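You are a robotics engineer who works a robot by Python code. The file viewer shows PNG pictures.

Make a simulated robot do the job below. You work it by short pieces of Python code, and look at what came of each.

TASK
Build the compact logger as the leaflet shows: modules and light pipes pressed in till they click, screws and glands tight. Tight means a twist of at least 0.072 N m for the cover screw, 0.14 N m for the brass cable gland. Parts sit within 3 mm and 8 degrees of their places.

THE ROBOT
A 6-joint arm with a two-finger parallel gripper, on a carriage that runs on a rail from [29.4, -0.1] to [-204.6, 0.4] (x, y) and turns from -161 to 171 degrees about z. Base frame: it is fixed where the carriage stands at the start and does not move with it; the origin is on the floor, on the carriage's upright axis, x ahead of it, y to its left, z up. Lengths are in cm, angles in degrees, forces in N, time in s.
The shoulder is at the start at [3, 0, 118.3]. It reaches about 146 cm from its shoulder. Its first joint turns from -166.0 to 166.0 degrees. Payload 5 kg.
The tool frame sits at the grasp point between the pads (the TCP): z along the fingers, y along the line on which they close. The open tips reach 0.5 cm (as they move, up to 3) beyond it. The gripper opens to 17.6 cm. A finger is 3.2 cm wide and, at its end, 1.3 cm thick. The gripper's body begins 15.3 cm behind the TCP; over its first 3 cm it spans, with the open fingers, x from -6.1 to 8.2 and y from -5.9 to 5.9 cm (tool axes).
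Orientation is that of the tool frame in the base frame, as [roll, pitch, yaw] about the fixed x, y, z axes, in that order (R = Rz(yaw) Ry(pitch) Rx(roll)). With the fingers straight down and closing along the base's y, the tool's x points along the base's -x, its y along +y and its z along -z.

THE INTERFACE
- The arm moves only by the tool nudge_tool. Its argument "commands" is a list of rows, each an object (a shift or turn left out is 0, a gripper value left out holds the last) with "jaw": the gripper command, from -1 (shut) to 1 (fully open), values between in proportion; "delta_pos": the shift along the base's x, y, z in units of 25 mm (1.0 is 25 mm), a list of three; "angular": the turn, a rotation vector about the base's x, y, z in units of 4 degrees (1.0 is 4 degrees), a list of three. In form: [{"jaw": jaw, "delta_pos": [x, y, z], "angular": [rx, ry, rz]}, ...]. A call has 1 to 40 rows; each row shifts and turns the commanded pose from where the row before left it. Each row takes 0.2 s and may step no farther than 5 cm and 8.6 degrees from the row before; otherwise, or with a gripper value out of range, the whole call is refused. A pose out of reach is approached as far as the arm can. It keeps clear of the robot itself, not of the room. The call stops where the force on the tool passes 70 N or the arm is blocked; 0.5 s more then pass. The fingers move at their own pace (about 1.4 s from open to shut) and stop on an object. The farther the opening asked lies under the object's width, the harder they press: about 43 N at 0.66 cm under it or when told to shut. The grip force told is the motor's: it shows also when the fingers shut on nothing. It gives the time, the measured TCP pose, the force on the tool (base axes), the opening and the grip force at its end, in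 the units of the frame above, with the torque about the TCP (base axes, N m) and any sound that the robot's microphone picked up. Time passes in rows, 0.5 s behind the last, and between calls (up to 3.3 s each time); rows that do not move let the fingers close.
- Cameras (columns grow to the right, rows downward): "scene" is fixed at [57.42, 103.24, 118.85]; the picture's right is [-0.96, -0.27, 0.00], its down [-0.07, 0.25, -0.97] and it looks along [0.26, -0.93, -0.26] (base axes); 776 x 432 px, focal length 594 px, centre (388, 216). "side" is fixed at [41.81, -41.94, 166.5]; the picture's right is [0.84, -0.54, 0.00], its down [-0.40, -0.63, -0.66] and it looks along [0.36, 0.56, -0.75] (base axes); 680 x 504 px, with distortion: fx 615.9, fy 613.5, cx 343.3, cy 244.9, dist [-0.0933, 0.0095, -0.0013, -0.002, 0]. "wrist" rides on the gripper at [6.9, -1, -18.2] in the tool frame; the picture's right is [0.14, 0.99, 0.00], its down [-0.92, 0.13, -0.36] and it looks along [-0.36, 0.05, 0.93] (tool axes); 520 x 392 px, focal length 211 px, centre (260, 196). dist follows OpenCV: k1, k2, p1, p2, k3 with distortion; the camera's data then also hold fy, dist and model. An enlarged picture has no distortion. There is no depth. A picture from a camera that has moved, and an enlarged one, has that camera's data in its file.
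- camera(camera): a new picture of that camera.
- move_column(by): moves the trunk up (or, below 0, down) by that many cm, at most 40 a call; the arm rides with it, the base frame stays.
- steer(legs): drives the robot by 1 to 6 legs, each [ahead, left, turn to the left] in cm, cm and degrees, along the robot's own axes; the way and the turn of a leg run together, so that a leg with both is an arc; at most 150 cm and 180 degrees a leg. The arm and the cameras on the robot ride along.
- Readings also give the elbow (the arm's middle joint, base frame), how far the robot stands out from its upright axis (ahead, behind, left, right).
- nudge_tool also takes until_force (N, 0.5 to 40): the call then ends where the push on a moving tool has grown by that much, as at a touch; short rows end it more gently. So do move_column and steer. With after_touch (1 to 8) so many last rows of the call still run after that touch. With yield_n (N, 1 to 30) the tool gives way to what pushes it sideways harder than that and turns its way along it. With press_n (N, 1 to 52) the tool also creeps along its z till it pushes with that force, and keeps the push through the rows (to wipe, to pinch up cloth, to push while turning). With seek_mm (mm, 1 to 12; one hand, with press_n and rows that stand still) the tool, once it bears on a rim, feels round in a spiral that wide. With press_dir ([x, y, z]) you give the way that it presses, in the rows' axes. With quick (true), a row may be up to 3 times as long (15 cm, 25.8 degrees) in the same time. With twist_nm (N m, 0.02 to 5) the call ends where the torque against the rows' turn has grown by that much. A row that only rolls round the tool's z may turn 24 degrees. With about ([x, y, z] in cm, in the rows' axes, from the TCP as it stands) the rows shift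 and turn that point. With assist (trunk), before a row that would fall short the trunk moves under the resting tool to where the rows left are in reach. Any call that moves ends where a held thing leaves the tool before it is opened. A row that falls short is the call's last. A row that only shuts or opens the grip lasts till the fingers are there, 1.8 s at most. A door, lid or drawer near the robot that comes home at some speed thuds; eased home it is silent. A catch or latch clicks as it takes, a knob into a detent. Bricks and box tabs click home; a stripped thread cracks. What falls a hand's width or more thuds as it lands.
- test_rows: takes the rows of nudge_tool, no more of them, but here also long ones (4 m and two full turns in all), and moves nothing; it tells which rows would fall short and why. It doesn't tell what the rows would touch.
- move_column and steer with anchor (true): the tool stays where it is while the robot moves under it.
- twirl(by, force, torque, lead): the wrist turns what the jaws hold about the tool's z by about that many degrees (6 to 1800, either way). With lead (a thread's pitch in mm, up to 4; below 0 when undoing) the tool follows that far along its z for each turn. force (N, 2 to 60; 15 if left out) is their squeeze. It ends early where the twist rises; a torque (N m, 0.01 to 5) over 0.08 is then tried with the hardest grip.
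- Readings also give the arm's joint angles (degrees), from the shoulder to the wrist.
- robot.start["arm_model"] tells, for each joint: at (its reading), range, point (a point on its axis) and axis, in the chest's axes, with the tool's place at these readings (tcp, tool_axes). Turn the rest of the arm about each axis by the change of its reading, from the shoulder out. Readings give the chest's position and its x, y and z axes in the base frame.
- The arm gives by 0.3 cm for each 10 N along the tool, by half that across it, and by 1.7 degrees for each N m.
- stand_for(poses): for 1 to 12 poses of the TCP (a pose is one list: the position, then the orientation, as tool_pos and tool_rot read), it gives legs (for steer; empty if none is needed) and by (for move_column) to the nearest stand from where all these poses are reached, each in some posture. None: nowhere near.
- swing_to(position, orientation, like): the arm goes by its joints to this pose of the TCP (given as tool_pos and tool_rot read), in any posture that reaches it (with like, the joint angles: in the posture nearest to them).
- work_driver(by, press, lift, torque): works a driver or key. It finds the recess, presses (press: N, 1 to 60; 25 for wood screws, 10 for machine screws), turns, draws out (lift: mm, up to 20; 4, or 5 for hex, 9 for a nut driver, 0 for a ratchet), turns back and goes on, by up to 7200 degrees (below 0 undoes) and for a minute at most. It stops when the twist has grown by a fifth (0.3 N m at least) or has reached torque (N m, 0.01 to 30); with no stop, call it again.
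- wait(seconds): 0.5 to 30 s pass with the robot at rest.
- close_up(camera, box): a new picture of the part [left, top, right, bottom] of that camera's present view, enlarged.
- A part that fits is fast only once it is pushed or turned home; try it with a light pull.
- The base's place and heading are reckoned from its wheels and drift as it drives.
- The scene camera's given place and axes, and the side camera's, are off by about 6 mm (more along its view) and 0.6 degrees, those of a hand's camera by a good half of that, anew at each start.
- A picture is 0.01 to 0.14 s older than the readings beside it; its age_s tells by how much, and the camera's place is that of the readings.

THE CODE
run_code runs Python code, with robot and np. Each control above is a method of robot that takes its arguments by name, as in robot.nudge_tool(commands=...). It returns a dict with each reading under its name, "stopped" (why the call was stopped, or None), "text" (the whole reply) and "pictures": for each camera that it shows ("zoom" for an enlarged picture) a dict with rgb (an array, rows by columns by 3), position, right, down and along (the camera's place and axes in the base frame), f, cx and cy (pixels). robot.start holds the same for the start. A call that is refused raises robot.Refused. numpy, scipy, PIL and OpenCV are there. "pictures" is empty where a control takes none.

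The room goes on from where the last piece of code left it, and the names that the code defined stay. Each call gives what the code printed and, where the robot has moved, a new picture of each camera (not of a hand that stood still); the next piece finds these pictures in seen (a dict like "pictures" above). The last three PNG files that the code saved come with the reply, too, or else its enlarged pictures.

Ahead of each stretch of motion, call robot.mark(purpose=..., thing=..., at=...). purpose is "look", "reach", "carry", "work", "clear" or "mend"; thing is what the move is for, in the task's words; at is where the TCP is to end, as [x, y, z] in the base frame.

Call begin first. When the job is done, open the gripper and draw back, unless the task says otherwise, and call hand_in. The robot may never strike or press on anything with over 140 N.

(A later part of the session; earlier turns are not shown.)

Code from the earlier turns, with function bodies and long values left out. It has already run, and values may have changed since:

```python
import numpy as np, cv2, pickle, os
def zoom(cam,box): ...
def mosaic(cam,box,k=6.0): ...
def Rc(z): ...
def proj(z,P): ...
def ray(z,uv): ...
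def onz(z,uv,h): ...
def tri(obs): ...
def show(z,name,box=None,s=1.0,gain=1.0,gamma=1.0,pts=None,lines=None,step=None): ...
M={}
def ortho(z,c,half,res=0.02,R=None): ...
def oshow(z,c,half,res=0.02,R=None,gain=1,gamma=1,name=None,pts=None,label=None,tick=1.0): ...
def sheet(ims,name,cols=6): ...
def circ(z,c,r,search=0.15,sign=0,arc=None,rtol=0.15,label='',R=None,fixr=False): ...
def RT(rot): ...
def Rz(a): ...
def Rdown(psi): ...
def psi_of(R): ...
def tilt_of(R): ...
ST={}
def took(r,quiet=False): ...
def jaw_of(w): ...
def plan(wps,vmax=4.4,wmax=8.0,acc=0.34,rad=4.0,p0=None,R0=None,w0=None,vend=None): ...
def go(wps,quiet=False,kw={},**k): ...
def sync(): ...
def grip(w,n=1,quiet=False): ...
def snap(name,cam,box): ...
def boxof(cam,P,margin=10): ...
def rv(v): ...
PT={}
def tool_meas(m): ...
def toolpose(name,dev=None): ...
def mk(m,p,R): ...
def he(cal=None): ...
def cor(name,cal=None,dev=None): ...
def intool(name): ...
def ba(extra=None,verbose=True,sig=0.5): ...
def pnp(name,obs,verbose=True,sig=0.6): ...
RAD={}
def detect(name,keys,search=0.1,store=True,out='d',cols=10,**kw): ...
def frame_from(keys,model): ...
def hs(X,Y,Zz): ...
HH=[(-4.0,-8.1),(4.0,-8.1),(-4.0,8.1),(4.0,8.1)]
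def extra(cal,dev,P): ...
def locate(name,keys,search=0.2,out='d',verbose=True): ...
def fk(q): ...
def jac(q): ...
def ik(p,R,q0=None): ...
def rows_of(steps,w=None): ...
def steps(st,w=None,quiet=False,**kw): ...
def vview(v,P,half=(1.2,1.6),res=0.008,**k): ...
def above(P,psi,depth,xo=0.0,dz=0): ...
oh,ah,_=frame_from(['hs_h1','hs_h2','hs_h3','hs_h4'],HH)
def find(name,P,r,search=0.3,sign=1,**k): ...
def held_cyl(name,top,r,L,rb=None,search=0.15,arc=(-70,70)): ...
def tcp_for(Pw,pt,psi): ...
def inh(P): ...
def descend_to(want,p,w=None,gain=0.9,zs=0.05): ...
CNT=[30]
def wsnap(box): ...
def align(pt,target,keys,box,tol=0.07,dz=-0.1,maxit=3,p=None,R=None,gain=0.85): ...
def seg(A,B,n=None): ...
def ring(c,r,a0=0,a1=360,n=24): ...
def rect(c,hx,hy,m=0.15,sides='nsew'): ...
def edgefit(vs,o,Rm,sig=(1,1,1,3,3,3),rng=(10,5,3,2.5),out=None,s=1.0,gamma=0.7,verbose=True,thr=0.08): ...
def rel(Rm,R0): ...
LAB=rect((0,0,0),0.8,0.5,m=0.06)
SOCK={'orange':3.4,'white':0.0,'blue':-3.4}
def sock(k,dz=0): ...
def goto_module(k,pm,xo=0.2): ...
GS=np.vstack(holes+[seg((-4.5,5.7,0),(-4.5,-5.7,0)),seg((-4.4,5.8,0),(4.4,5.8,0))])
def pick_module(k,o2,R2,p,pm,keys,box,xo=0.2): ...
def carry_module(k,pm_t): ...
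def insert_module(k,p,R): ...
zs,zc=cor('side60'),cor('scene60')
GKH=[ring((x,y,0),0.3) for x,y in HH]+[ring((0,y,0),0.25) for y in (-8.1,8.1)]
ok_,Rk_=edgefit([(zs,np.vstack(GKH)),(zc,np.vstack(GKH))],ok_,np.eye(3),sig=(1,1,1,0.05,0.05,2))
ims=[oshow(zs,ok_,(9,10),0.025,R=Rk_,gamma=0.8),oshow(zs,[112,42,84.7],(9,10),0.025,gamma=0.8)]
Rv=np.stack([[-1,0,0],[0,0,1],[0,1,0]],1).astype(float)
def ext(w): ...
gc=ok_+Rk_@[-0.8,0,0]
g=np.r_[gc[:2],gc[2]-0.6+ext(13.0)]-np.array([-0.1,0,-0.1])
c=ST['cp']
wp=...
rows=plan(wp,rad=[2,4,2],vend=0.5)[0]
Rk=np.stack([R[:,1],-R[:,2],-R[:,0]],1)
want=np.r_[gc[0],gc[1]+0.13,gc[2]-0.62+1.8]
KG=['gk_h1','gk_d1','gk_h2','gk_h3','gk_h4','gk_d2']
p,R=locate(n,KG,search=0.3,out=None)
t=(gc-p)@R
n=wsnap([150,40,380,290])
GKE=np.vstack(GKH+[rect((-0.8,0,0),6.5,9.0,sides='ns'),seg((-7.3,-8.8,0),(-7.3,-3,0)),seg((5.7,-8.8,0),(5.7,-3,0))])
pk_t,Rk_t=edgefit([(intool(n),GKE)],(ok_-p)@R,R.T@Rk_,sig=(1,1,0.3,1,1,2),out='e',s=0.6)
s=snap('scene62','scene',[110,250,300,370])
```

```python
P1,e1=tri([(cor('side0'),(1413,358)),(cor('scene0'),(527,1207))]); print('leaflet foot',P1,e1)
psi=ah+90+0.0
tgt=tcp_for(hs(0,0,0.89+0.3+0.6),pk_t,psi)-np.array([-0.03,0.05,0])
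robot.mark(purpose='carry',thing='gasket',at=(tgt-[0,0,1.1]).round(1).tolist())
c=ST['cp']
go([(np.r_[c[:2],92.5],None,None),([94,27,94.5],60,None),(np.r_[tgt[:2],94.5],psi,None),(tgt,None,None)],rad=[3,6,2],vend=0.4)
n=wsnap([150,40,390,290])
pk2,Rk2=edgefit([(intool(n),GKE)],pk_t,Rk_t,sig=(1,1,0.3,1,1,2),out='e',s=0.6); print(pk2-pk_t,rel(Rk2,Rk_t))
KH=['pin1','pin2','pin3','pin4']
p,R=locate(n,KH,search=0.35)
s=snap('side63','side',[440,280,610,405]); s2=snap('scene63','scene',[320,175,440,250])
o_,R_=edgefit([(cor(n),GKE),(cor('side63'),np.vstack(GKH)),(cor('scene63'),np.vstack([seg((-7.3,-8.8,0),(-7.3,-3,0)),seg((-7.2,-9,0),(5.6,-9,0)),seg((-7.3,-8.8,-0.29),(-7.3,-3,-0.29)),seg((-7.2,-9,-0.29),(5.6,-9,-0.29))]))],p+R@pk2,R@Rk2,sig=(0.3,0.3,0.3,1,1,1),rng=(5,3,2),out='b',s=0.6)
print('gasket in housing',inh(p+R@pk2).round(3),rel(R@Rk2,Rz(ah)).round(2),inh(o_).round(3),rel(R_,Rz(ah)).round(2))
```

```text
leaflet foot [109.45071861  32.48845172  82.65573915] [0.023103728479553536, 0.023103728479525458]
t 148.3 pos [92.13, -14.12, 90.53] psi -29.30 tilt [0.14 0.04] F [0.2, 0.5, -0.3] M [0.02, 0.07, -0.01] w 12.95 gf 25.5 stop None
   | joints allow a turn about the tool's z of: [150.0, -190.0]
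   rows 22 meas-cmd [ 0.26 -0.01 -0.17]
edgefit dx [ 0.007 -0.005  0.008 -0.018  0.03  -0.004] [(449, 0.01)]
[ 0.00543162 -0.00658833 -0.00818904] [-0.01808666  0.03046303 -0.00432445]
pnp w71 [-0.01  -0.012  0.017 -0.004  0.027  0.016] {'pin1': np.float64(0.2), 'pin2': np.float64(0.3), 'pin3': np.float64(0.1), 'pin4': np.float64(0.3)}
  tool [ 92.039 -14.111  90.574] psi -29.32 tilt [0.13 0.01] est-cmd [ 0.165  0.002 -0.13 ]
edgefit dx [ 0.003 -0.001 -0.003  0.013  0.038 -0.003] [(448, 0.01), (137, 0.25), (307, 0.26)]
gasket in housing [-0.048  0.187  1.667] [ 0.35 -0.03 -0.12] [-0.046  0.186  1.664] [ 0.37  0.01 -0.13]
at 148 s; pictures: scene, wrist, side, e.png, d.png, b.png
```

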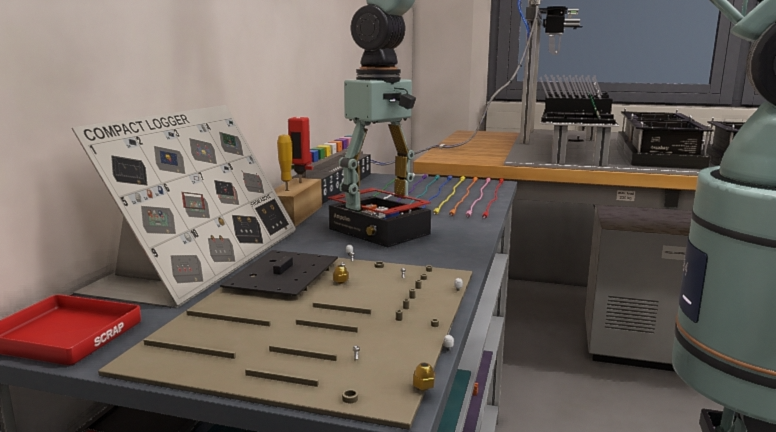

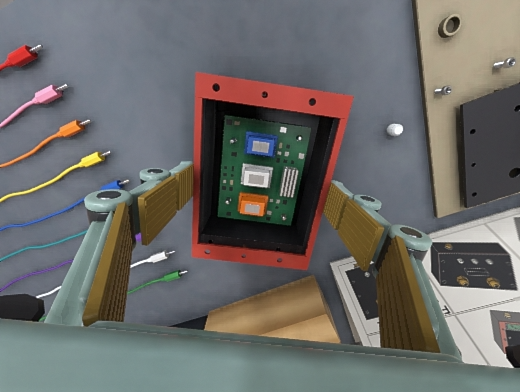

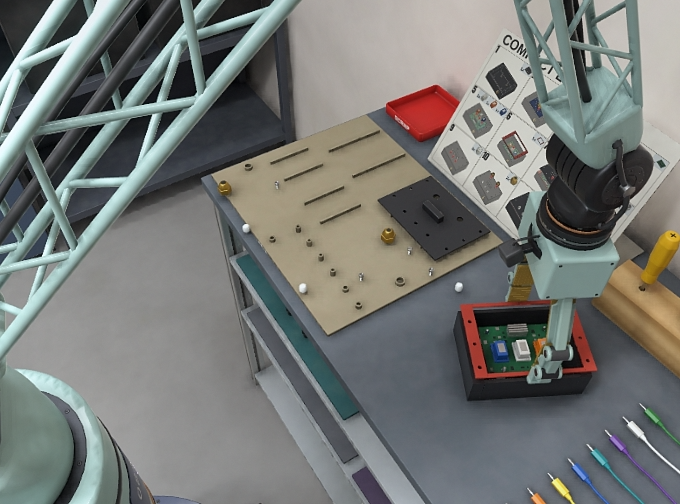

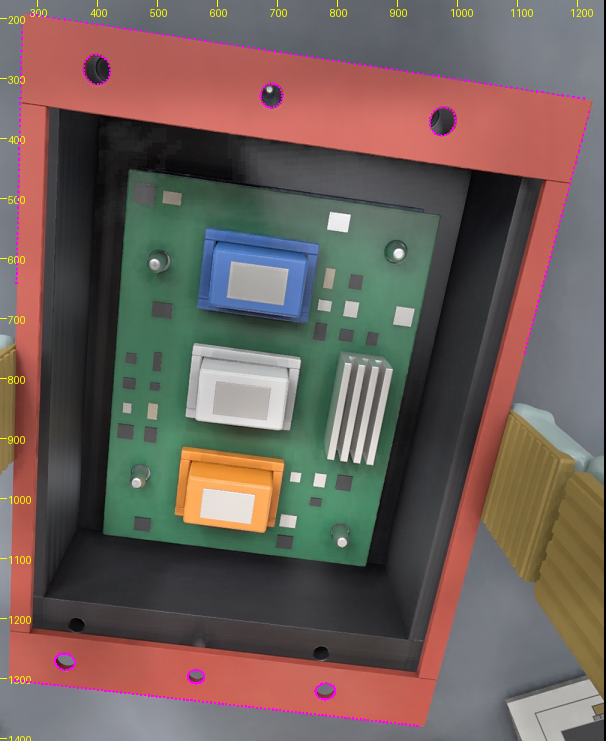

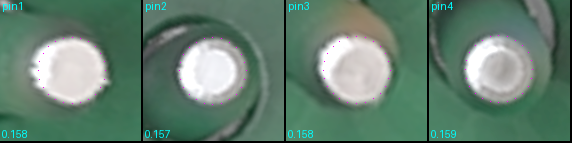

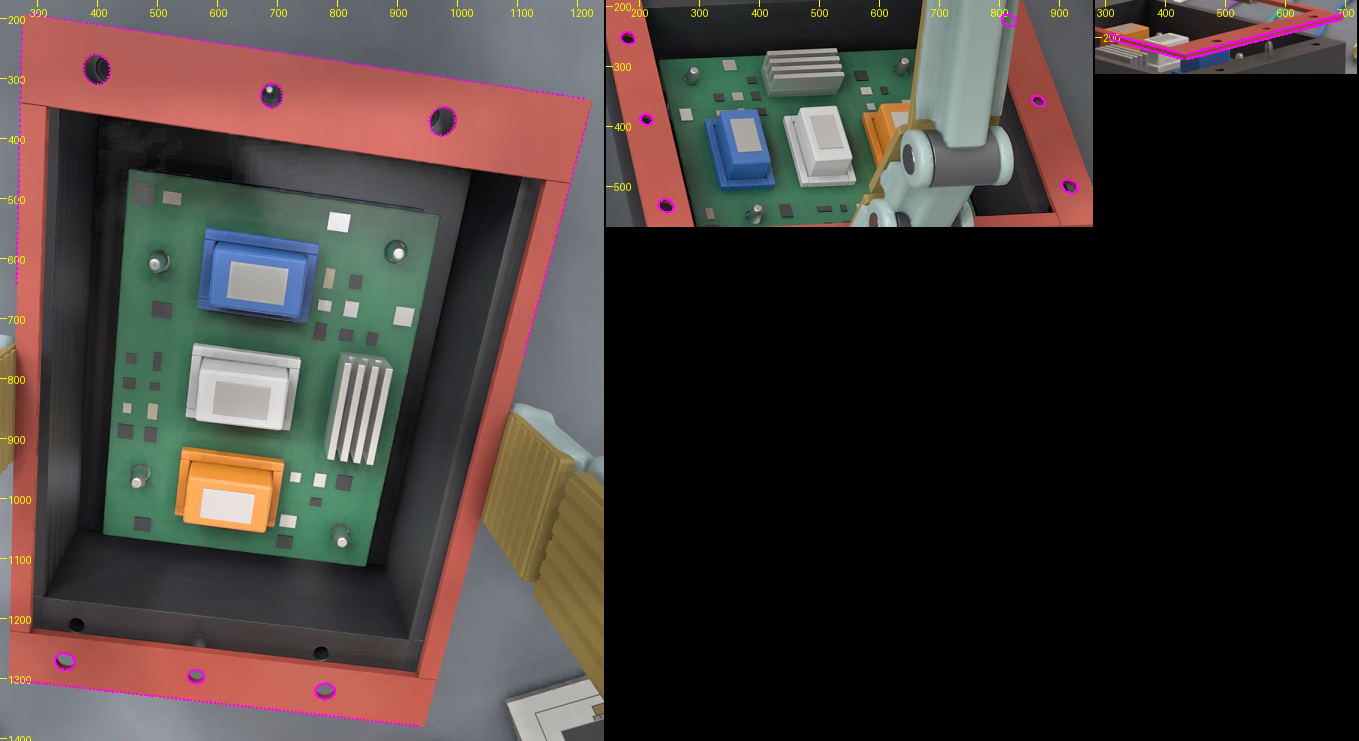

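```python
pk_t,Rk_t=pk2,Rk2; bx=[210,120,340,240]
p,R,d=align(pk_t,hs(0,0,0.89+0.3),KH,bx,p=p,R=R,maxit=2,tol=0.075,dz=-0.2,gain=0.65)
assert np.linalg.norm(d)<0.11
h=inh(p+R@pk_t)[2]; k=int(round((h-0.62)/0.1))
r=steps([d*0.6+[0,0,-0.1]]+[[0,0,-0.1]]*(k-1),until_force=4)
n=wsnap([150,40,390,290])
pk2,Rk2=edgefit([(intool(n),GKE)],pk_t,Rk_t,sig=(1,1,0.3,1,1,2)); p,R=locate(n,KH,search=0.25,out=None)
print('gasket in housing',inh(p+R@pk2).round(3),rel(R@Rk2,Rz(ah)).round(2))
s=snap('side64','side',[440,280,610,405]); show(s,'b',s=0.8,gamma=0.7)
```

```text
error [-0.048  0.187  0.   ] z above 0.48
  error [-0.041  0.099  0.   ] z above 0.36
  error [0.047 0.056 0.   ] z above 0.35
t 152.0 pos [91.77, -14.1, 89.51] psi -29.30 tilt [0.14 0.04] F [-0.9, 0.6, 1.5] M [0.12, -0.24, 0.0] w 12.98 gf 25.3 stop None
   | joints allow a turn about the tool's z of: [150.0, -190.0]
   meas-cmd [ 0.1  -0.07 -0.03]
edgefit dx [ 0.001  0.004  0.004  0.078 -0.028 -0.008] [(450, 0.02)]
pnp w74 [ 0.085  0.107  0.081 -0.003  0.006  0.168] {'pin1': np.float64(0.5), 'pin2': np.float64(0.5), 'pin3': np.float64(0.6), 'pin4': np.float64(0.5)}
  tool [ 91.8   -14.037  89.633] psi -29.14 tilt [ 0.16 -0.02] est-cmd [ 0.131 -0.005  0.088]
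gasket in housing [ 0.005 -0.051  0.729] [ 0.47 -0.07  0.05]
at 152 s; pictures: scene, wrist, side, b.png
```

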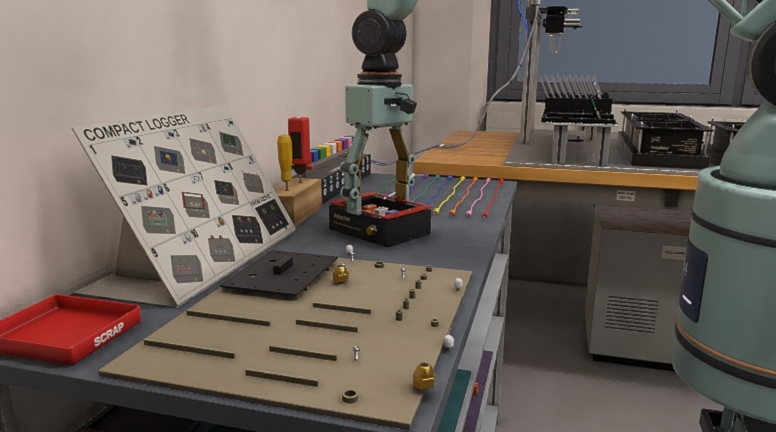

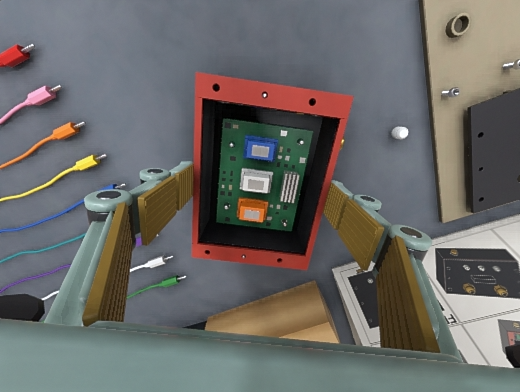

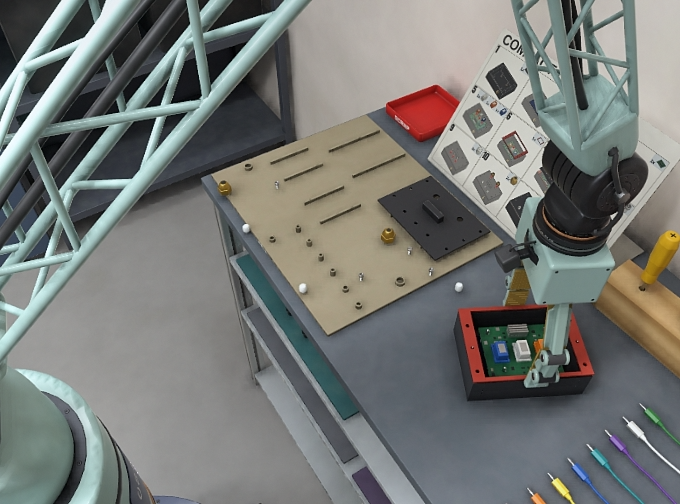

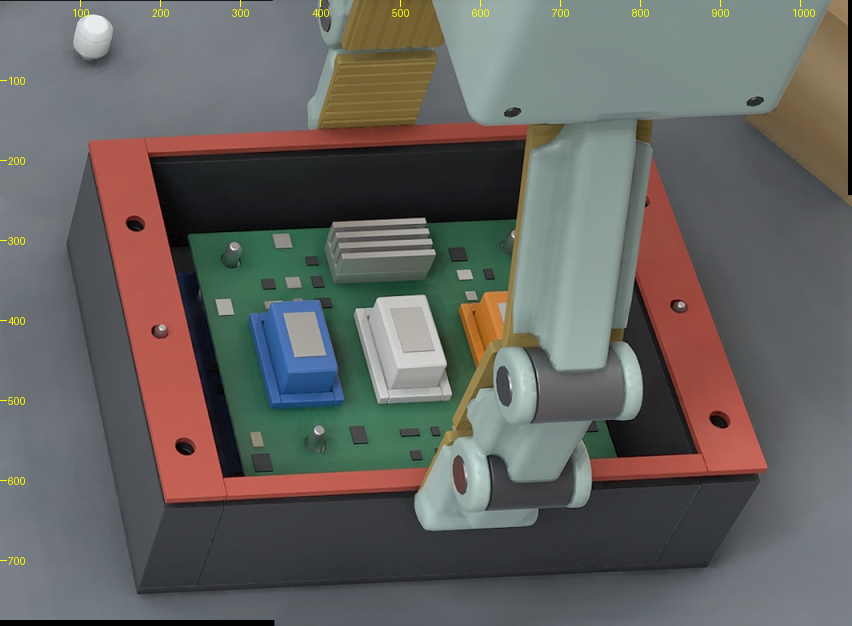

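```python
robot.mark(purpose='clear',thing='gasket',at=(ST['cp']+[0,0,4]).round(1).tolist())
grip(13.9)
oc,ac,_=frame_from(['cov_h3','cov_h4','cov_h1','cov_h2'],HH); print(oc,ac)
for k in sorted(PT):
    if k.startswith('cov_'): print(k,((PT[k]-oc)@Rz(ac)).round(3))
s=snap('side65','side',[370,160,500,270]); snap('scene65','scene',[215,235,345,305])
HND=rect((0,0,0),0.65,2.5,m=0.3)
ims=[oshow(cor(v),oc+[-0.8,0,1.6],(2.5,4),0.015,R=Rz(ac),label=v,gamma=0.5,tick=0.5) for v in ('side65','wrist16','wrist2','scene65')]
sheet(ims,'a',4)
n=wsnap([150,40,390,290]); show(M[n],'b',s=0.45,gamma=0.7)
```

```text
t 152.7 pos [91.73, -14.05, 89.49] psi -29.10 tilt [0.05 0.09] F [-0.1, -0.7, 0.1] M [-0.01, -0.05, 0.01] w 13.87 gf 0.1 stop None
   | mean force: [0.36, -0.03, 1.0] | joints allow a turn about the tool's z of: [150.0, -190.0]
[99.97295818 17.64712622 84.19069071] -0.012726411098967912
cov_d1 [-0.     8.099 -0.001]
cov_d2 [ 0.006 -8.103 -0.004]
cov_g1 [ 2.804  3.597 -0.001]
cov_g2 [ 2.801 -3.6   -0.001]
cov_h1 [-4.001  8.1   -0.002]
cov_h2 [4.001 8.1   0.004]
cov_h3 [-4.001 -8.1   -0.004]
cov_h4 [ 4.001 -8.1    0.001]
cov_l1 [-4.799  3.601 -0.004]
cov_l2 [-4.801  0.001 -0.004]
cov_l3 [-4.8   -3.601 -0.004]
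at 153 s; pictures: scene, wrist, side, a.png, b.png
```

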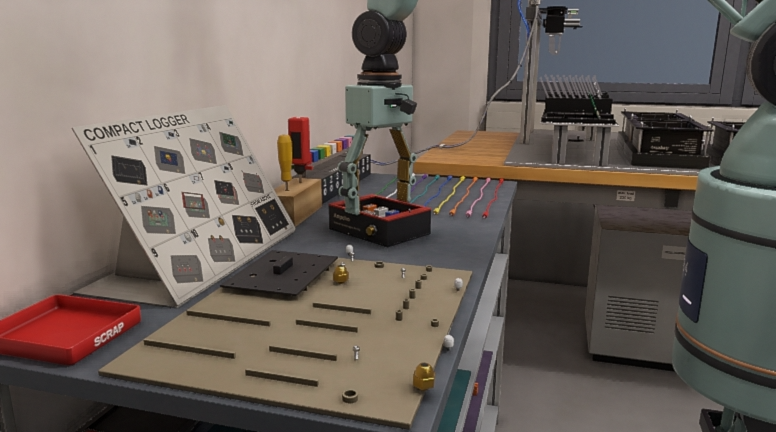

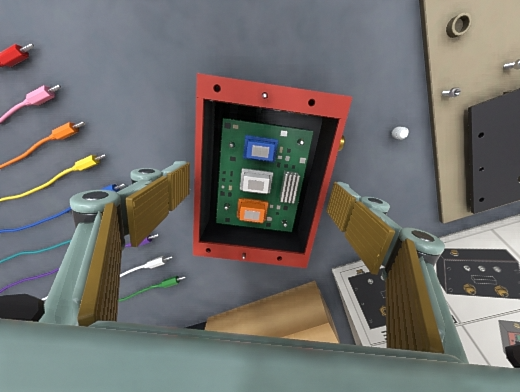

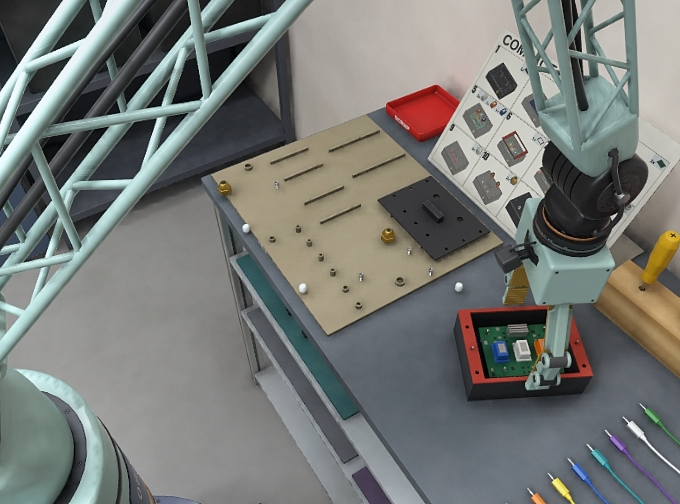

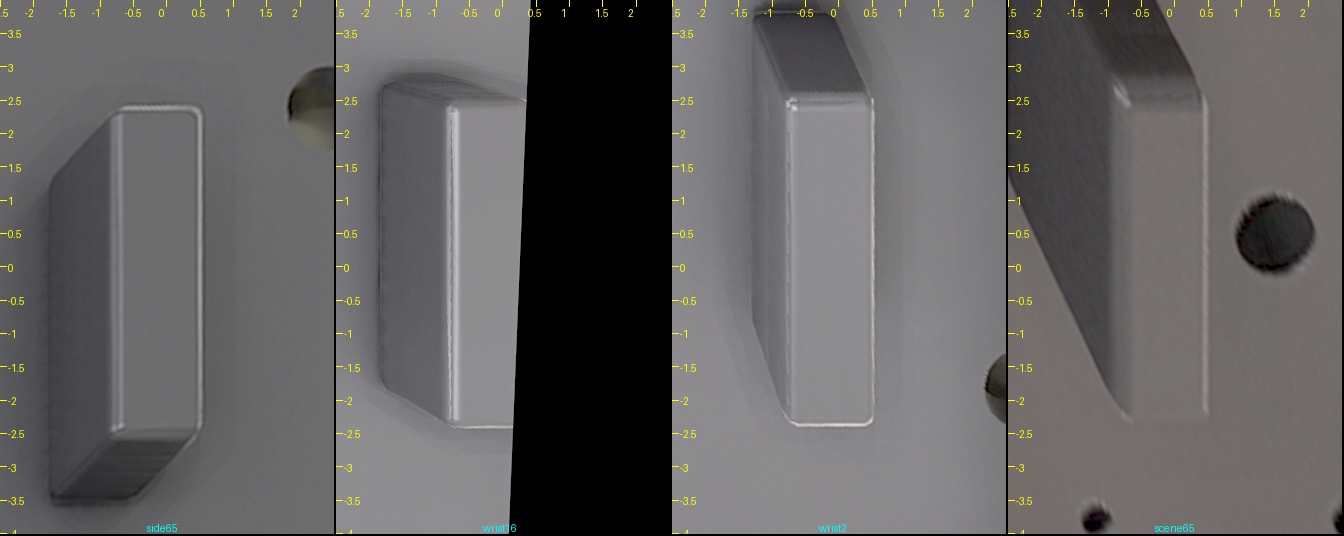

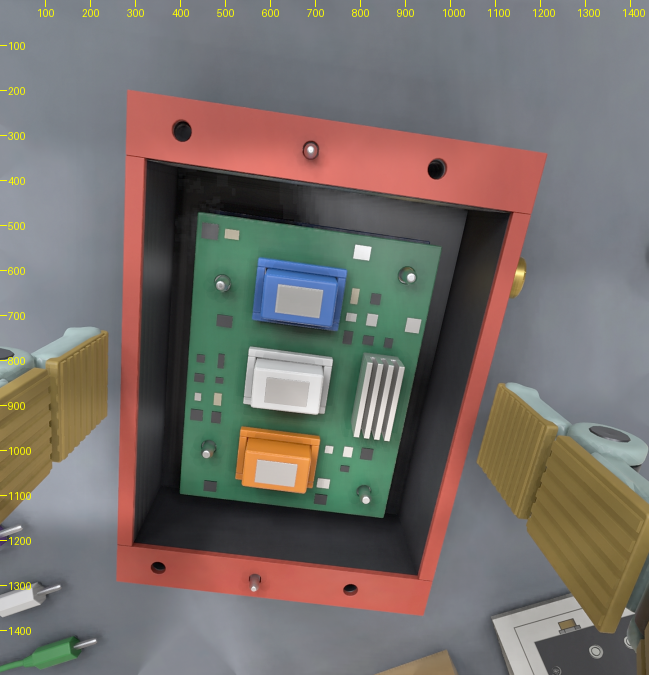

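```python
TIP=2.77
HD=oc+Rz(ac)@[-0.85,0,1.5]
g=above(HD,ac,1.15,0.1)-np.array([-0.05,0.05,0])
robot.mark(purpose='reach',thing='cover',at=g.round(1).tolist())
c=ST['cp']
go([(np.r_[c[:2],94.5],None,13.9),(np.r_[g[:2],94.0],ac,6.2),(g+[0,0,1.8],None,6.2)],rad=[2.5,3],vend=0.5)
n=wsnap([150,70,390,260])
KC=['cov_l1','cov_l2','cov_l3','cov_h1','cov_h3','cov_d1','cov_d2']
p,R=locate(n,KC,search=0.35)
print('handle in tool',((HD-p)@R).round(3)); show(M[n],'a',s=0.5,gamma=0.6,pts=proj(cor(n),[HD+[x,y,0] for x in (-.7,.7) for y in (-2.5,2.5)]))
s=snap('side66','side',[440,280,610,405]); snap('scene66','scene',[320,175,440,250])
ims=[]
for k in ('dw1','dw2','pin1','pin2','pin3','pin4'):
    c,r_,im=circ(cor('side66'),PT[k],RAD[k]*1.1,0.12,-1); ims.append(im); print(k,((c-PT[k])@Rz(ah)).round(3))
o_,R_=edgefit([(cor('side66'),np.vstack(GKH[:4]+[seg((-7.3,-8.8,0),(-7.3,8.8,0)),seg((-7.2,9,0),(5.6,9,0))])),(cor('scene66'),np.vstack([seg((-7.3,-8.8,0),(-7.3,8.8,0)),seg((-7.2,-9,0),(5.6,-9,0)),seg((-7.3,-8.8,-0.29),(-7.3,8.8,-0.29)),seg((-7.2,-9,-0.29),(5.6,-9,-0.29))]))],hs(0,0,0.3),Rz(ah),sig=(0.3,0.3,0.3,1,1,1),rng=(5,3,2),out='b',s=0.7)
print('gasket',inh(o_).round(3),rel(R_,Rz(ah)).round(2))
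```

```text
t 156.0 pos [99.35, 17.7, 89.29] psi -0.20 tilt [ 0.2 -0.2] F [0.4, 0.8, -0.1] M [-0.03, -0.03, -0.02] w 6.17 gf 0.1 stop None
   | joints allow a turn about the tool's z of: [160.0, -180.0]
   rows 13 meas-cmd [0.08 0.1  0.18]
pnp w76 [ 0.082  0.019  0.053  0.048 -0.038 -0.046] {'cov_l1': np.float64(2.2), 'cov_l2': np.float64(0.8), 'cov_l3': np.float64(0.3), 'cov_h1': np.float64(0.6), 'cov_h3': np.float64(0.3), 'cov_d1': np.float64(2.8), 'cov_d2': np.float64(0.4)}
  tool [99.445 17.739 89.348] psi -0.25 tilt [ 0.28 -0.1 ] est-cmd [0.172 0.142 0.238]
handle in tool [ 0.34  -0.087  3.656]
dw1 [0.021 0.042 0.   ]
dw2 [0.017 0.055 0.   ]
pin1 [0.031 0.038 0.   ]
pin2 [0.029 0.041 0.   ]
pin3 [0.032 0.037 0.   ]
pin4 [0.031 0.032 0.   ]
edgefit dx [ 0.018  0.005 -0.016  0.074  0.059 -0.021] [(348, 0.02), (504, 0.24)]
gasket [0.018 0.005 0.284] [ 0.07  0.06 -0.02]
at 156 s; pictures: scene, wrist, side, d.png, a.png, b.png
```

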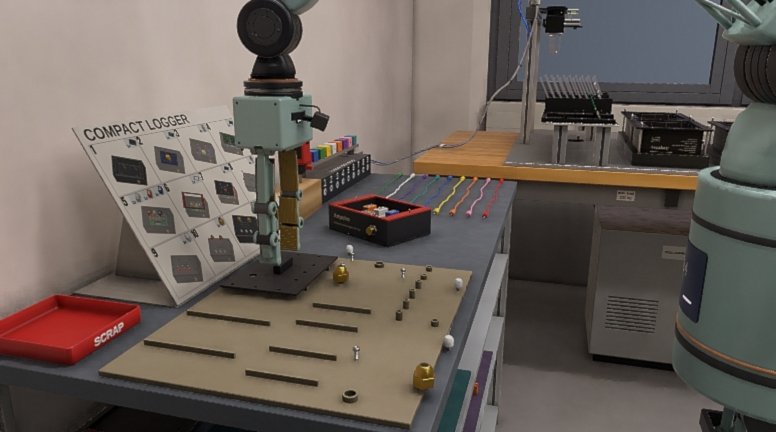

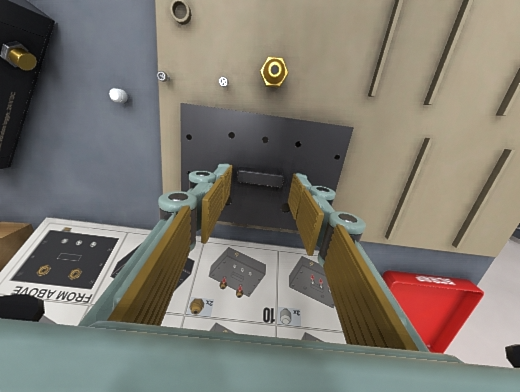

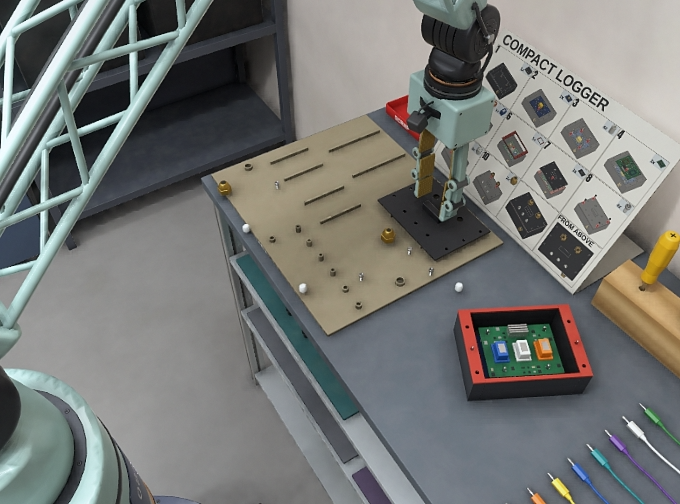

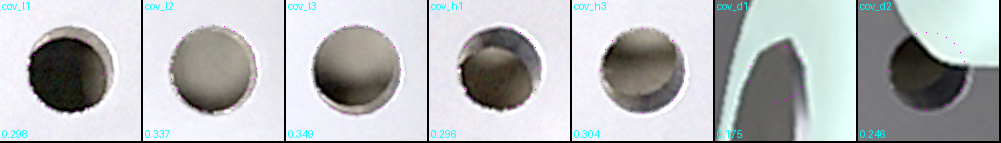

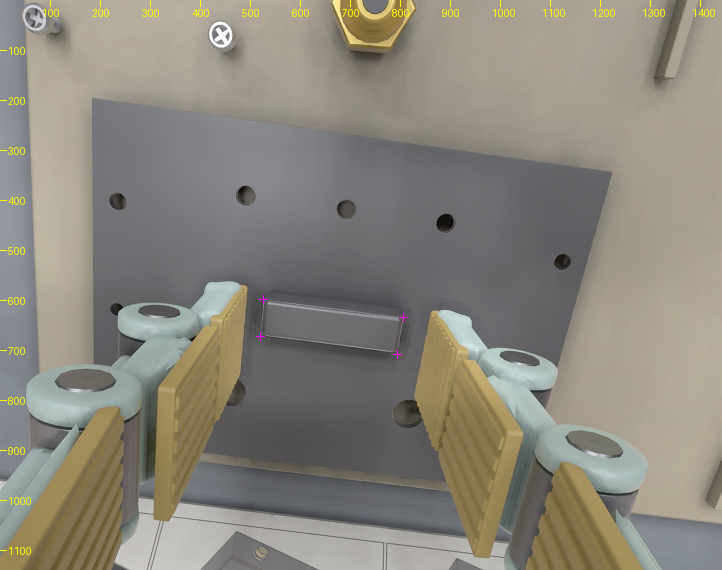

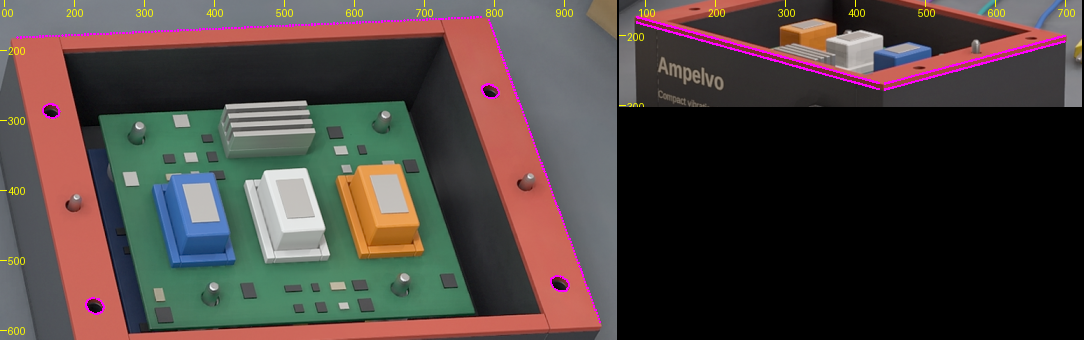

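```python
sh=Rz(ah)@[0.022,0.043,0]; oh=oh+sh
for k in ['hs_h1','hs_h2','hs_h3','hs_h4','dw1','dw2','pin1','pin2','pin3','pin4']: PT[k]=PT[k]+sh
o_,R_=edgefit([(cor('side66'),GS)],hs(-0.79,0,-2.02),Rz(ah),sig=(0.05,0.05,0.5,1,1,1)); print('green board',inh(o_).round(3),rel(R_,Rz(ah)).round(2))
for k in SOCK:
    o3,R3=edgefit([(cor('side66'),LAB),(cor('scene66'),np.vstack([seg((1.3,-0.7,-0.1),(1.3,0.7,-0.1)),seg((-1.2,0.8,-0.1),(1.2,0.8,-0.1)),LAB]))],o_+R_@[0.5,SOCK[k],1.64],R_,sig=(0.05,0.05,0.5,0.5,0.5,1),rng=(4,3,2),verbose=False); print(k,((o3-o_)@R_).round(3))
descend_to(above(HD,ac,1.15,0.15),p,w=5.8,gain=0.7,zs=0)
KC=['cov_l2','cov_l3','cov_h1','cov_h3']
n=wsnap([150,90,390,190]); p,R=locate(n,KC,search=0.3,out=None); t=(HD-p)@R; print(t); assert abs(t[1])<0.2
grip(4.0)
n=wsnap([150,70,390,260])
CVH={'l1':(-4.8,3.6,.335),'l2':(-4.8,0,.335),'l3':(-4.8,-3.6,.335),'h1':(-4,8.1,.295),'h3':(-4,-8.1,.295),'h2':(4,8.1,.295),'h4':(4,-8.1,.295),'g1':(2.8,3.6,.63),'g2':(2.8,-3.6,.63),'d1':(0,8.1,.245),'d2':(0,-8.1,.245)}
cring=lambda ks:[ring((CVH[k][0],CVH[k][1],0),CVH[k][2]) for k in ks]
CW=np.vstack(cring(['l1','l2','l3','h1','h3'])+[seg((-7.3,-8.8,0),(-7.3,8.8,0)),seg((-7.1,9,0),(-1,9,0)),seg((-7.1,-9,0),(-1,-9,0)),seg((5.7,-2,0),(5.7,2,0))])
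pc_t,Rc_t=edgefit([(intool(n),CW)],(oc-p)@R,R.T@Rz(ac),sig=(1,1,0.3,0.5,0.5,2),out='e',s=0.6); print(pc_t,rel(R@Rc_t,Rz(ac)),(oc-p)@R)
```

```text
edgefit dx [ 0.01  -0.001  0.021  0.275 -0.266 -0.094] [(256, 0.03)]
green board [-0.78  -0.001 -1.999] [ 0.27 -0.27 -0.09]
orange [0.501 3.425 1.67 ]
white [0.534 0.012 1.698]
blue [ 0.515 -3.372  1.687]
t 157.6 pos [99.26, 17.68, 87.0] psi -0.20 tilt [-0.  -0.2] F [0.7, 0.8, -0.2] M [-0.02, 0.04, 0.0] w 5.92 gf 0.0 stop None
   | joints allow a turn about the tool's z of: [160.0, -180.0]
   rows 6 meas-cmd [ 0.11  0.15 -0.07]
pnp w77 [ 0.01   0.027  0.042  0.05   0.008 -0.026] {'cov_l2': np.float64(0.2), 'cov_l3': np.float64(0.2), 'cov_h1': np.float64(0.4), 'cov_h3': np.float64(0.1)}
  tool [99.251 17.683 87.06 ] psi -0.26 tilt [ 0.04 -0.2 ] est-cmd [ 0.099  0.151 -0.013]
[ 0.12883651 -0.03188931  1.36965818]
t 158.4 pos [99.24, 17.68, 87.03] psi -0.20 tilt [-0.  -0.2] F [0.1, 1.0, -0.7] M [0.0, 0.11, 0.01] w 4.99 gf 40.3 stop None
   | mean force: [-0.03, -0.36, 0.3] | joints allow a turn about the tool's z of: [160.0, -180.0]
edgefit dx [ 0.019  0.069 -0.059 -0.218  0.127 -0.088] [(394, 0.25)]
[-0.7384361   0.04630537  2.92943131] [-0.21839097  0.1274681  -0.08825207] [-0.7202148  -0.02303649  2.87016926]
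at 158 s; pictures: scene, wrist, side, e.png
```

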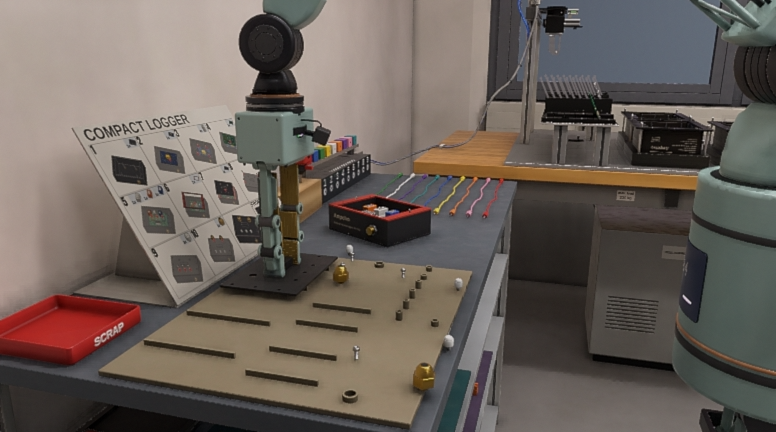

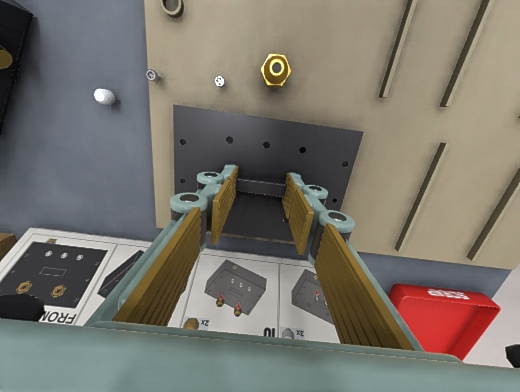

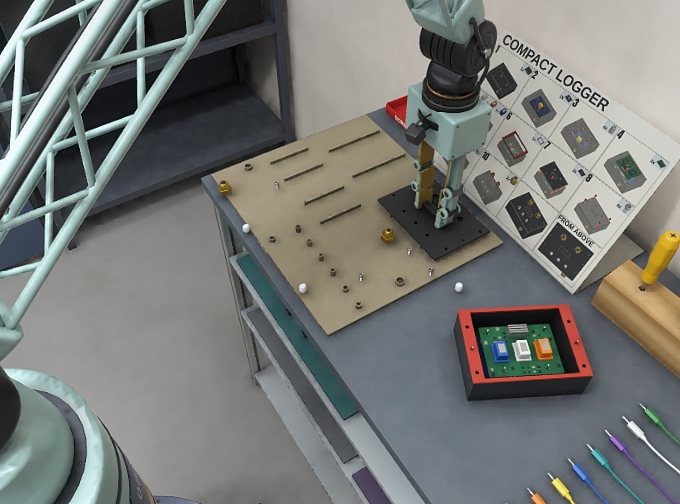

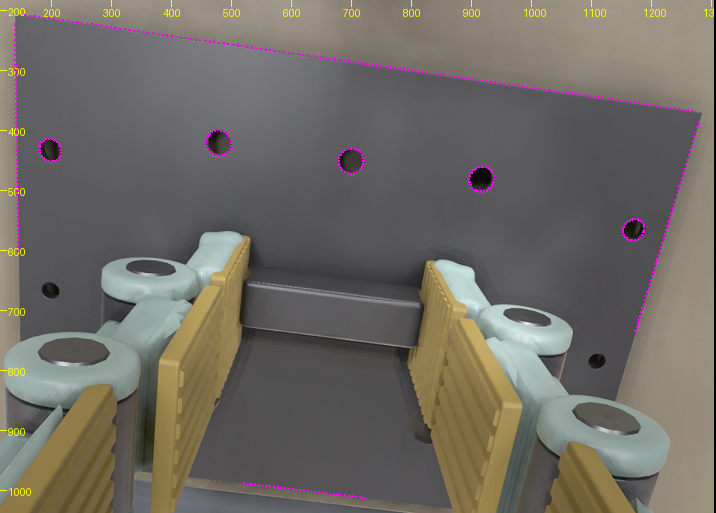

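```python
psi=ah-0.05
tgt=tcp_for(hs(0,0,0.89+0.4+0.65),pc_t,psi)-np.array([0.0,0.08,0])
robot.mark(purpose='carry',thing='cover',at=(tgt-[0,0,1.25]).round(1).tolist())
c=ST['cp']
go([(np.r_[c[:2],95.5],None,None),(np.r_[tgt[:2],96.5],psi,None),(tgt,None,None)],rad=[3,2],vend=0.4)
n=wsnap([60,0,400,260])
pc2,Rc2=edgefit([(intool(n),CW)],pc_t,Rc_t,sig=(1,1,0.3,0.5,0.5,2)); print(pc2-pc_t,rel(Rc2,Rc_t))
p,R=toolpose(n)
CS=np.vstack(cring(['h3','h2','h4','g1','g2','d1','d2'])+[seg((-7.3,-8.8,0),(-7.3,-6.5,0)),seg((-2,9,0),(5.6,9,0))])
CC=np.vstack([seg((-7.3,-8.8,0),(-7.3,8.8,0)),seg((-7.2,-9,0),(5.6,-9,0)),seg((5.7,-8.8,0),(5.7,-5,0)),seg((-7.2,9,0),(-3,9,0))])
def cover_pose(o0,R0,out=None,rng=(8,5,3,2)):
    CNT[0]+=1; a='s%d'%CNT[0]; b='c%d'%CNT[0]
    snap(a,'side',[445,280,610,400]); snap(b,'scene',[320,175,440,246])
    return edgefit([(cor(a),CS),(cor(b),CC)],o0,R0,sig=(0.3,0.3,0.3,0.3,0.3,1),rng=rng,out=out,s=0.9,gamma=0.5)
o_,R_=cover_pose(p+R@pc2,R@Rc2,'b'); print('cover in housing',inh(o_).round(3),rel(R_,Rz(ah)).round(2),'by wrist',inh(p+R@pc2).round(3))
```

```text
t 163.3 pos [91.7, -14.25, 92.64] psi -119.30 tilt [-0.1  -0.17] F [0.8, -0.1, -3.1] M [-0.06, -0.01, 0.0] w 4.99 gf 39.8 stop None
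   | joints allow a turn about the tool's z of: [60.0, -280.0]
   rows 22 meas-cmd [ 0.06 -0.16 -0.  ]
edgefit dx [ 0.004  0.005  0.001  0.049 -0.051  0.185] [(389, 0.41)]
[-0.00413411  0.0050423  -0.00101265] [ 0.0492096  -0.05086137  0.18519398]
edgefit dx [-0.045  0.046  0.095  0.302  0.037 -0.216] [(249, 0.26), (317, 0.24)]
cover in housing [0.145 0.048 1.953] [ 0.42 -0.14 -0.06] by wrist [0.19  0.003 1.858]
at 163 s; pictures: scene, wrist, side, b.png
```

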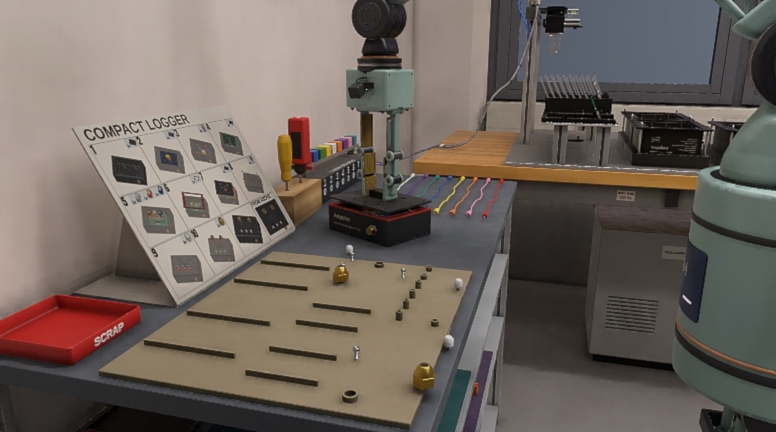

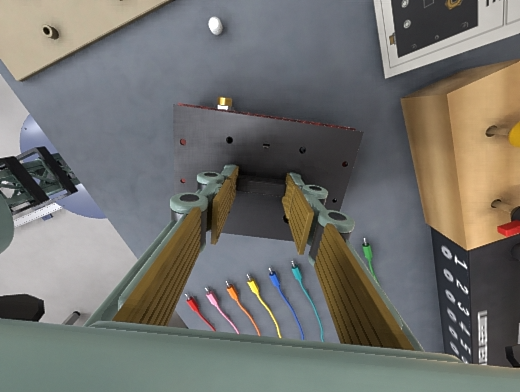

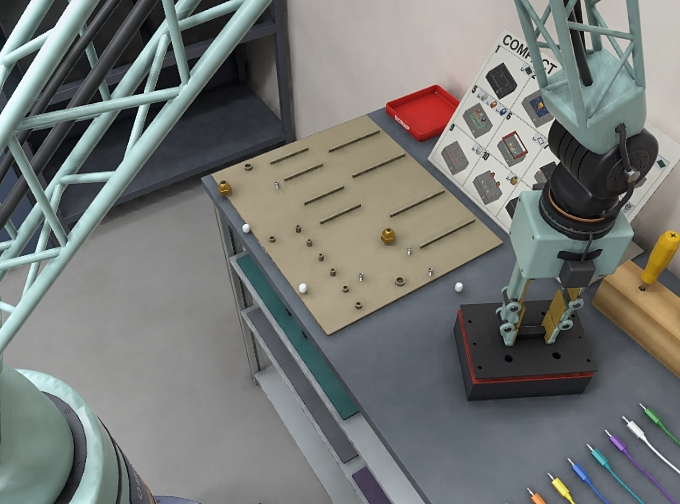

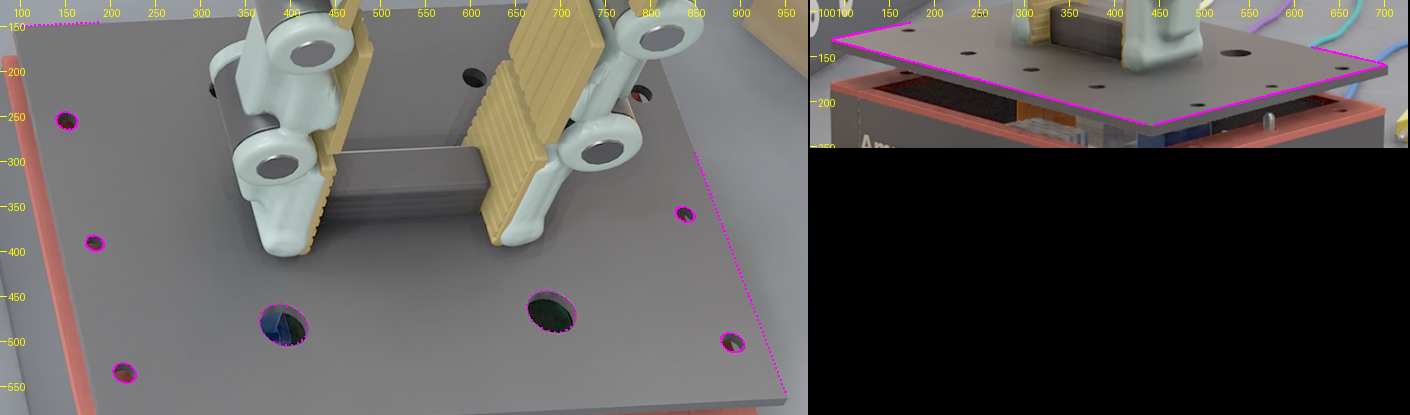

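```python
d=hs(0,0,0)-o_; d[2]=0
steps([d*0.45+[0,0,-0.2],d*0.25+[0,0,-0.2]],quiet=True)
o_,R_=cover_pose(o_+d*0.8-[0,0,0.4],R_); print('cover in housing',inh(o_).round(3),rel(R_,Rz(ah)).round(2))
d=hs(0,0,0)-o_; d[2]=0; assert np.linalg.norm(d)<0.12
h=inh(o_)[2]; k=int(round((h-0.7+0.45)/0.1))
r=steps([d*0.7+[0,0,-0.08]]+[[0,0,-0.1]]*(k-1),until_force=7)
o_,R_=cover_pose(hs(0,0,0.75),R_,'b',rng=(14,8,4,2)); print('cover in housing',inh(o_).round(3),rel(R_,Rz(ah)).round(2))
```

```text
edgefit dx [ 0.002 -0.026 -0.058 -0.003  0.008  0.03 ] [(249, 0.25), (314, 0.01)]
cover in housing [ 0.031 -0.015  1.495] [ 0.42 -0.13 -0.03]
t 166.9 pos [91.78, -13.91, 91.33] psi -119.20 tilt [-0.28 -0.3 ] F [-0.3, -1.1, -2.9] M [-0.02, -0.02, 0.05] w 4.99 gf 39.7 stop stopped in row 11: the force on the tool changed by as much as was asked; the commanded pose now lies on the row's line, as far along as the tool got
   | joints allow a turn about the tool's z of: [60.0, -280.0] | stopped in row 11: the force on the tool changed by as much as was asked; the commanded pose now lies on the row's line, as far along as the tool got
   meas-cmd [0.1  0.06 0.27]
edgefit dx [-0.052  0.023 -0.03  -0.33   0.128 -0.018] [(241, 0.25), (315, 0.02)]
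cover in housing [-0.052  0.024  0.72 ] [ 0.09  0.   -0.04]
at 167 s; pictures: scene, wrist, side, b.png
```

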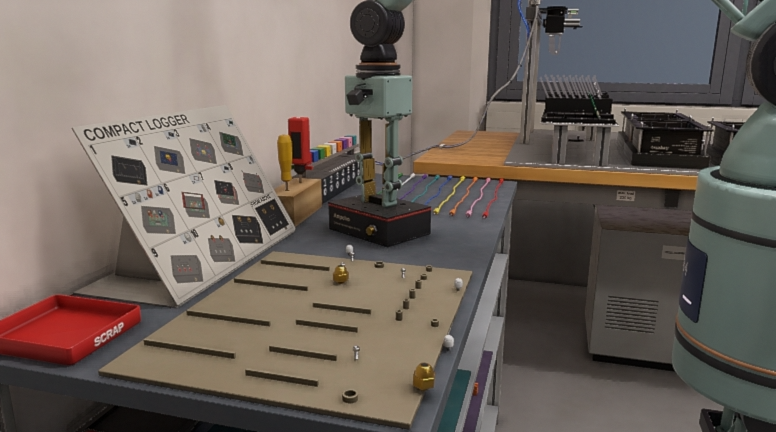

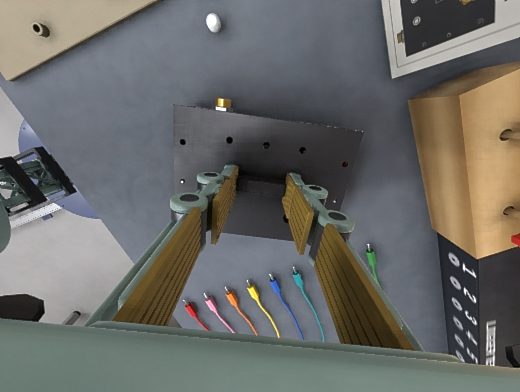

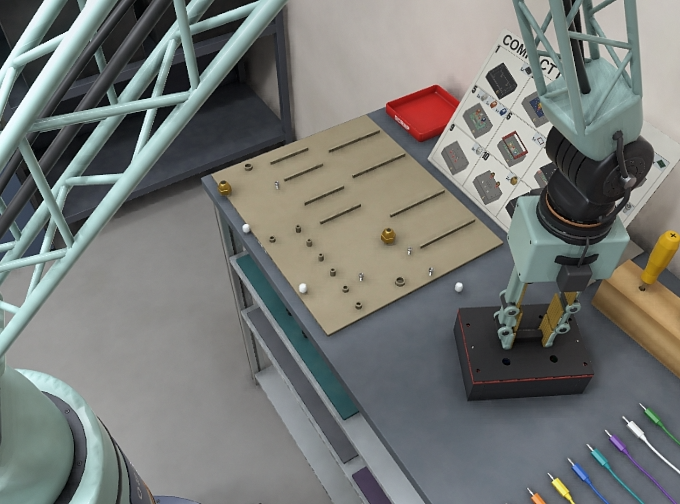

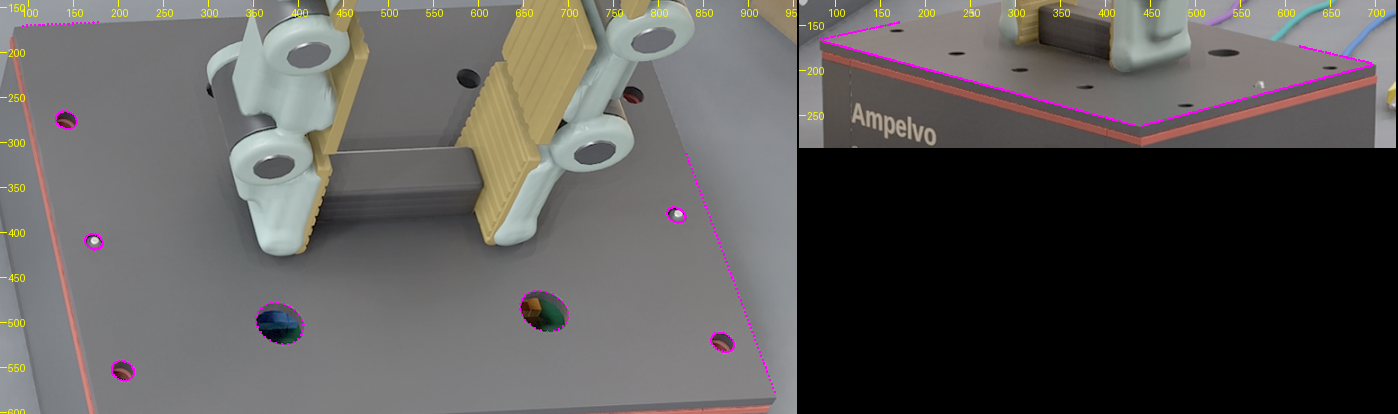

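```python
robot.mark(purpose='clear',thing='cover',at=(ST['cp']+[0,0,4]).round(1).tolist())
grip(5.8,quiet=True)
TIP=2.66
def goto_small(P,psi,depth,w,thing,xo=0.15,up=94.3,h=1.5,bias=(-0.1,0.05,0.05)):
    g=above(P,psi,depth,xo)-np.array(bias)
    robot.mark(purpose='reach',thing=thing,at=g.round(1).tolist())
    c=ST['cp']
    go([(np.r_[c[:2],up],None,None),(np.r_[g[:2],min(up,g[2]+6.5)],psi,w),(g+[0,0,h],None,w)],rad=[1.8,2.5],vend=0.5)
goto_small(PT['sc3'],ah,0.55,2.0,'cover screw',up=95.2)
n=wsnap([60,20,400,260])
KS=['slp1','slp2','slg1','gland2top','sls1','sls2']
p,R=locate(n,KS,search=0.35)
c,t,im=find(n,PT['sc3']-[0,0,0.15],0.45,0.3,sign=0,rtol=0.06); print(c,t)
show(M[n],'a',[1000,800,1400,1100],s=1.6,gamma=0.8,pts=[proj(cor(n),c)])
CSa=np.vstack(cring(list(CVH)))
snap('side80','side',[445,280,610,400]); snap('scene80','scene',[320,175,440,246])
ocv,Rcv=edgefit([(cor('side80'),CSa),(cor('scene80'),CC)],hs(0,0,0.7),Rz(ah),sig=(0.3,0.3,0.3,0.3,0.3,1),out='b',s=0.8,gamma=0.5); print('cover',inh(ocv).round(3),rel(Rcv,Rz(ah)).round(2))
for k in ('dw1','dw2'):
    c_,r_,im=circ(cor('side80'),PT[k],0.12,0.12,-1); print(k,((c_-PT[k])@Rz(ah)).round(3))
```

```text
t 170.0 pos [90.5, 6.84, 88.46] psi -119.30 tilt [0.14 0.04] F [0.2, 0.6, -0.4] M [0.0, -0.02, -0.02] w 2.08 gf 0.0 stop None
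   | joints allow a turn about the tool's z of: [40.0, -290.0]
   rows 10 meas-cmd [-0.08  0.03  0.38]
pnp w83 [-0.045  0.004 -0.019  0.067 -0.095  0.002] {'slp1': np.float64(1.5), 'slp2': np.float64(1.6), 'slg1': np.float64(1.5), 'gland2top': np.float64(0.1), 'sls1': np.float64(0.2), 'sls2': np.float64(0.3)}
  tool [90.386  6.822 88.366] psi -119.38 tilt [0.21 0.1 ] est-cmd [-0.198  0.013  0.282]
[90.61216883  7.09322909 84.37368246] [0.3334744  0.05494913 3.99353057]
edgefit dx [-0.052 -0.009 -0.013  0.072  0.049 -0.05 ] [(264, 0.24), (261, 0.03)]
cover [-0.052 -0.009  0.687] [ 0.07  0.05 -0.05]
dw1 [-0.     0.001  0.   ]
dw2 [-0.     0.006  0.   ]
at 170 s; pictures: scene, wrist, side, d.png, a.png, b.png
```

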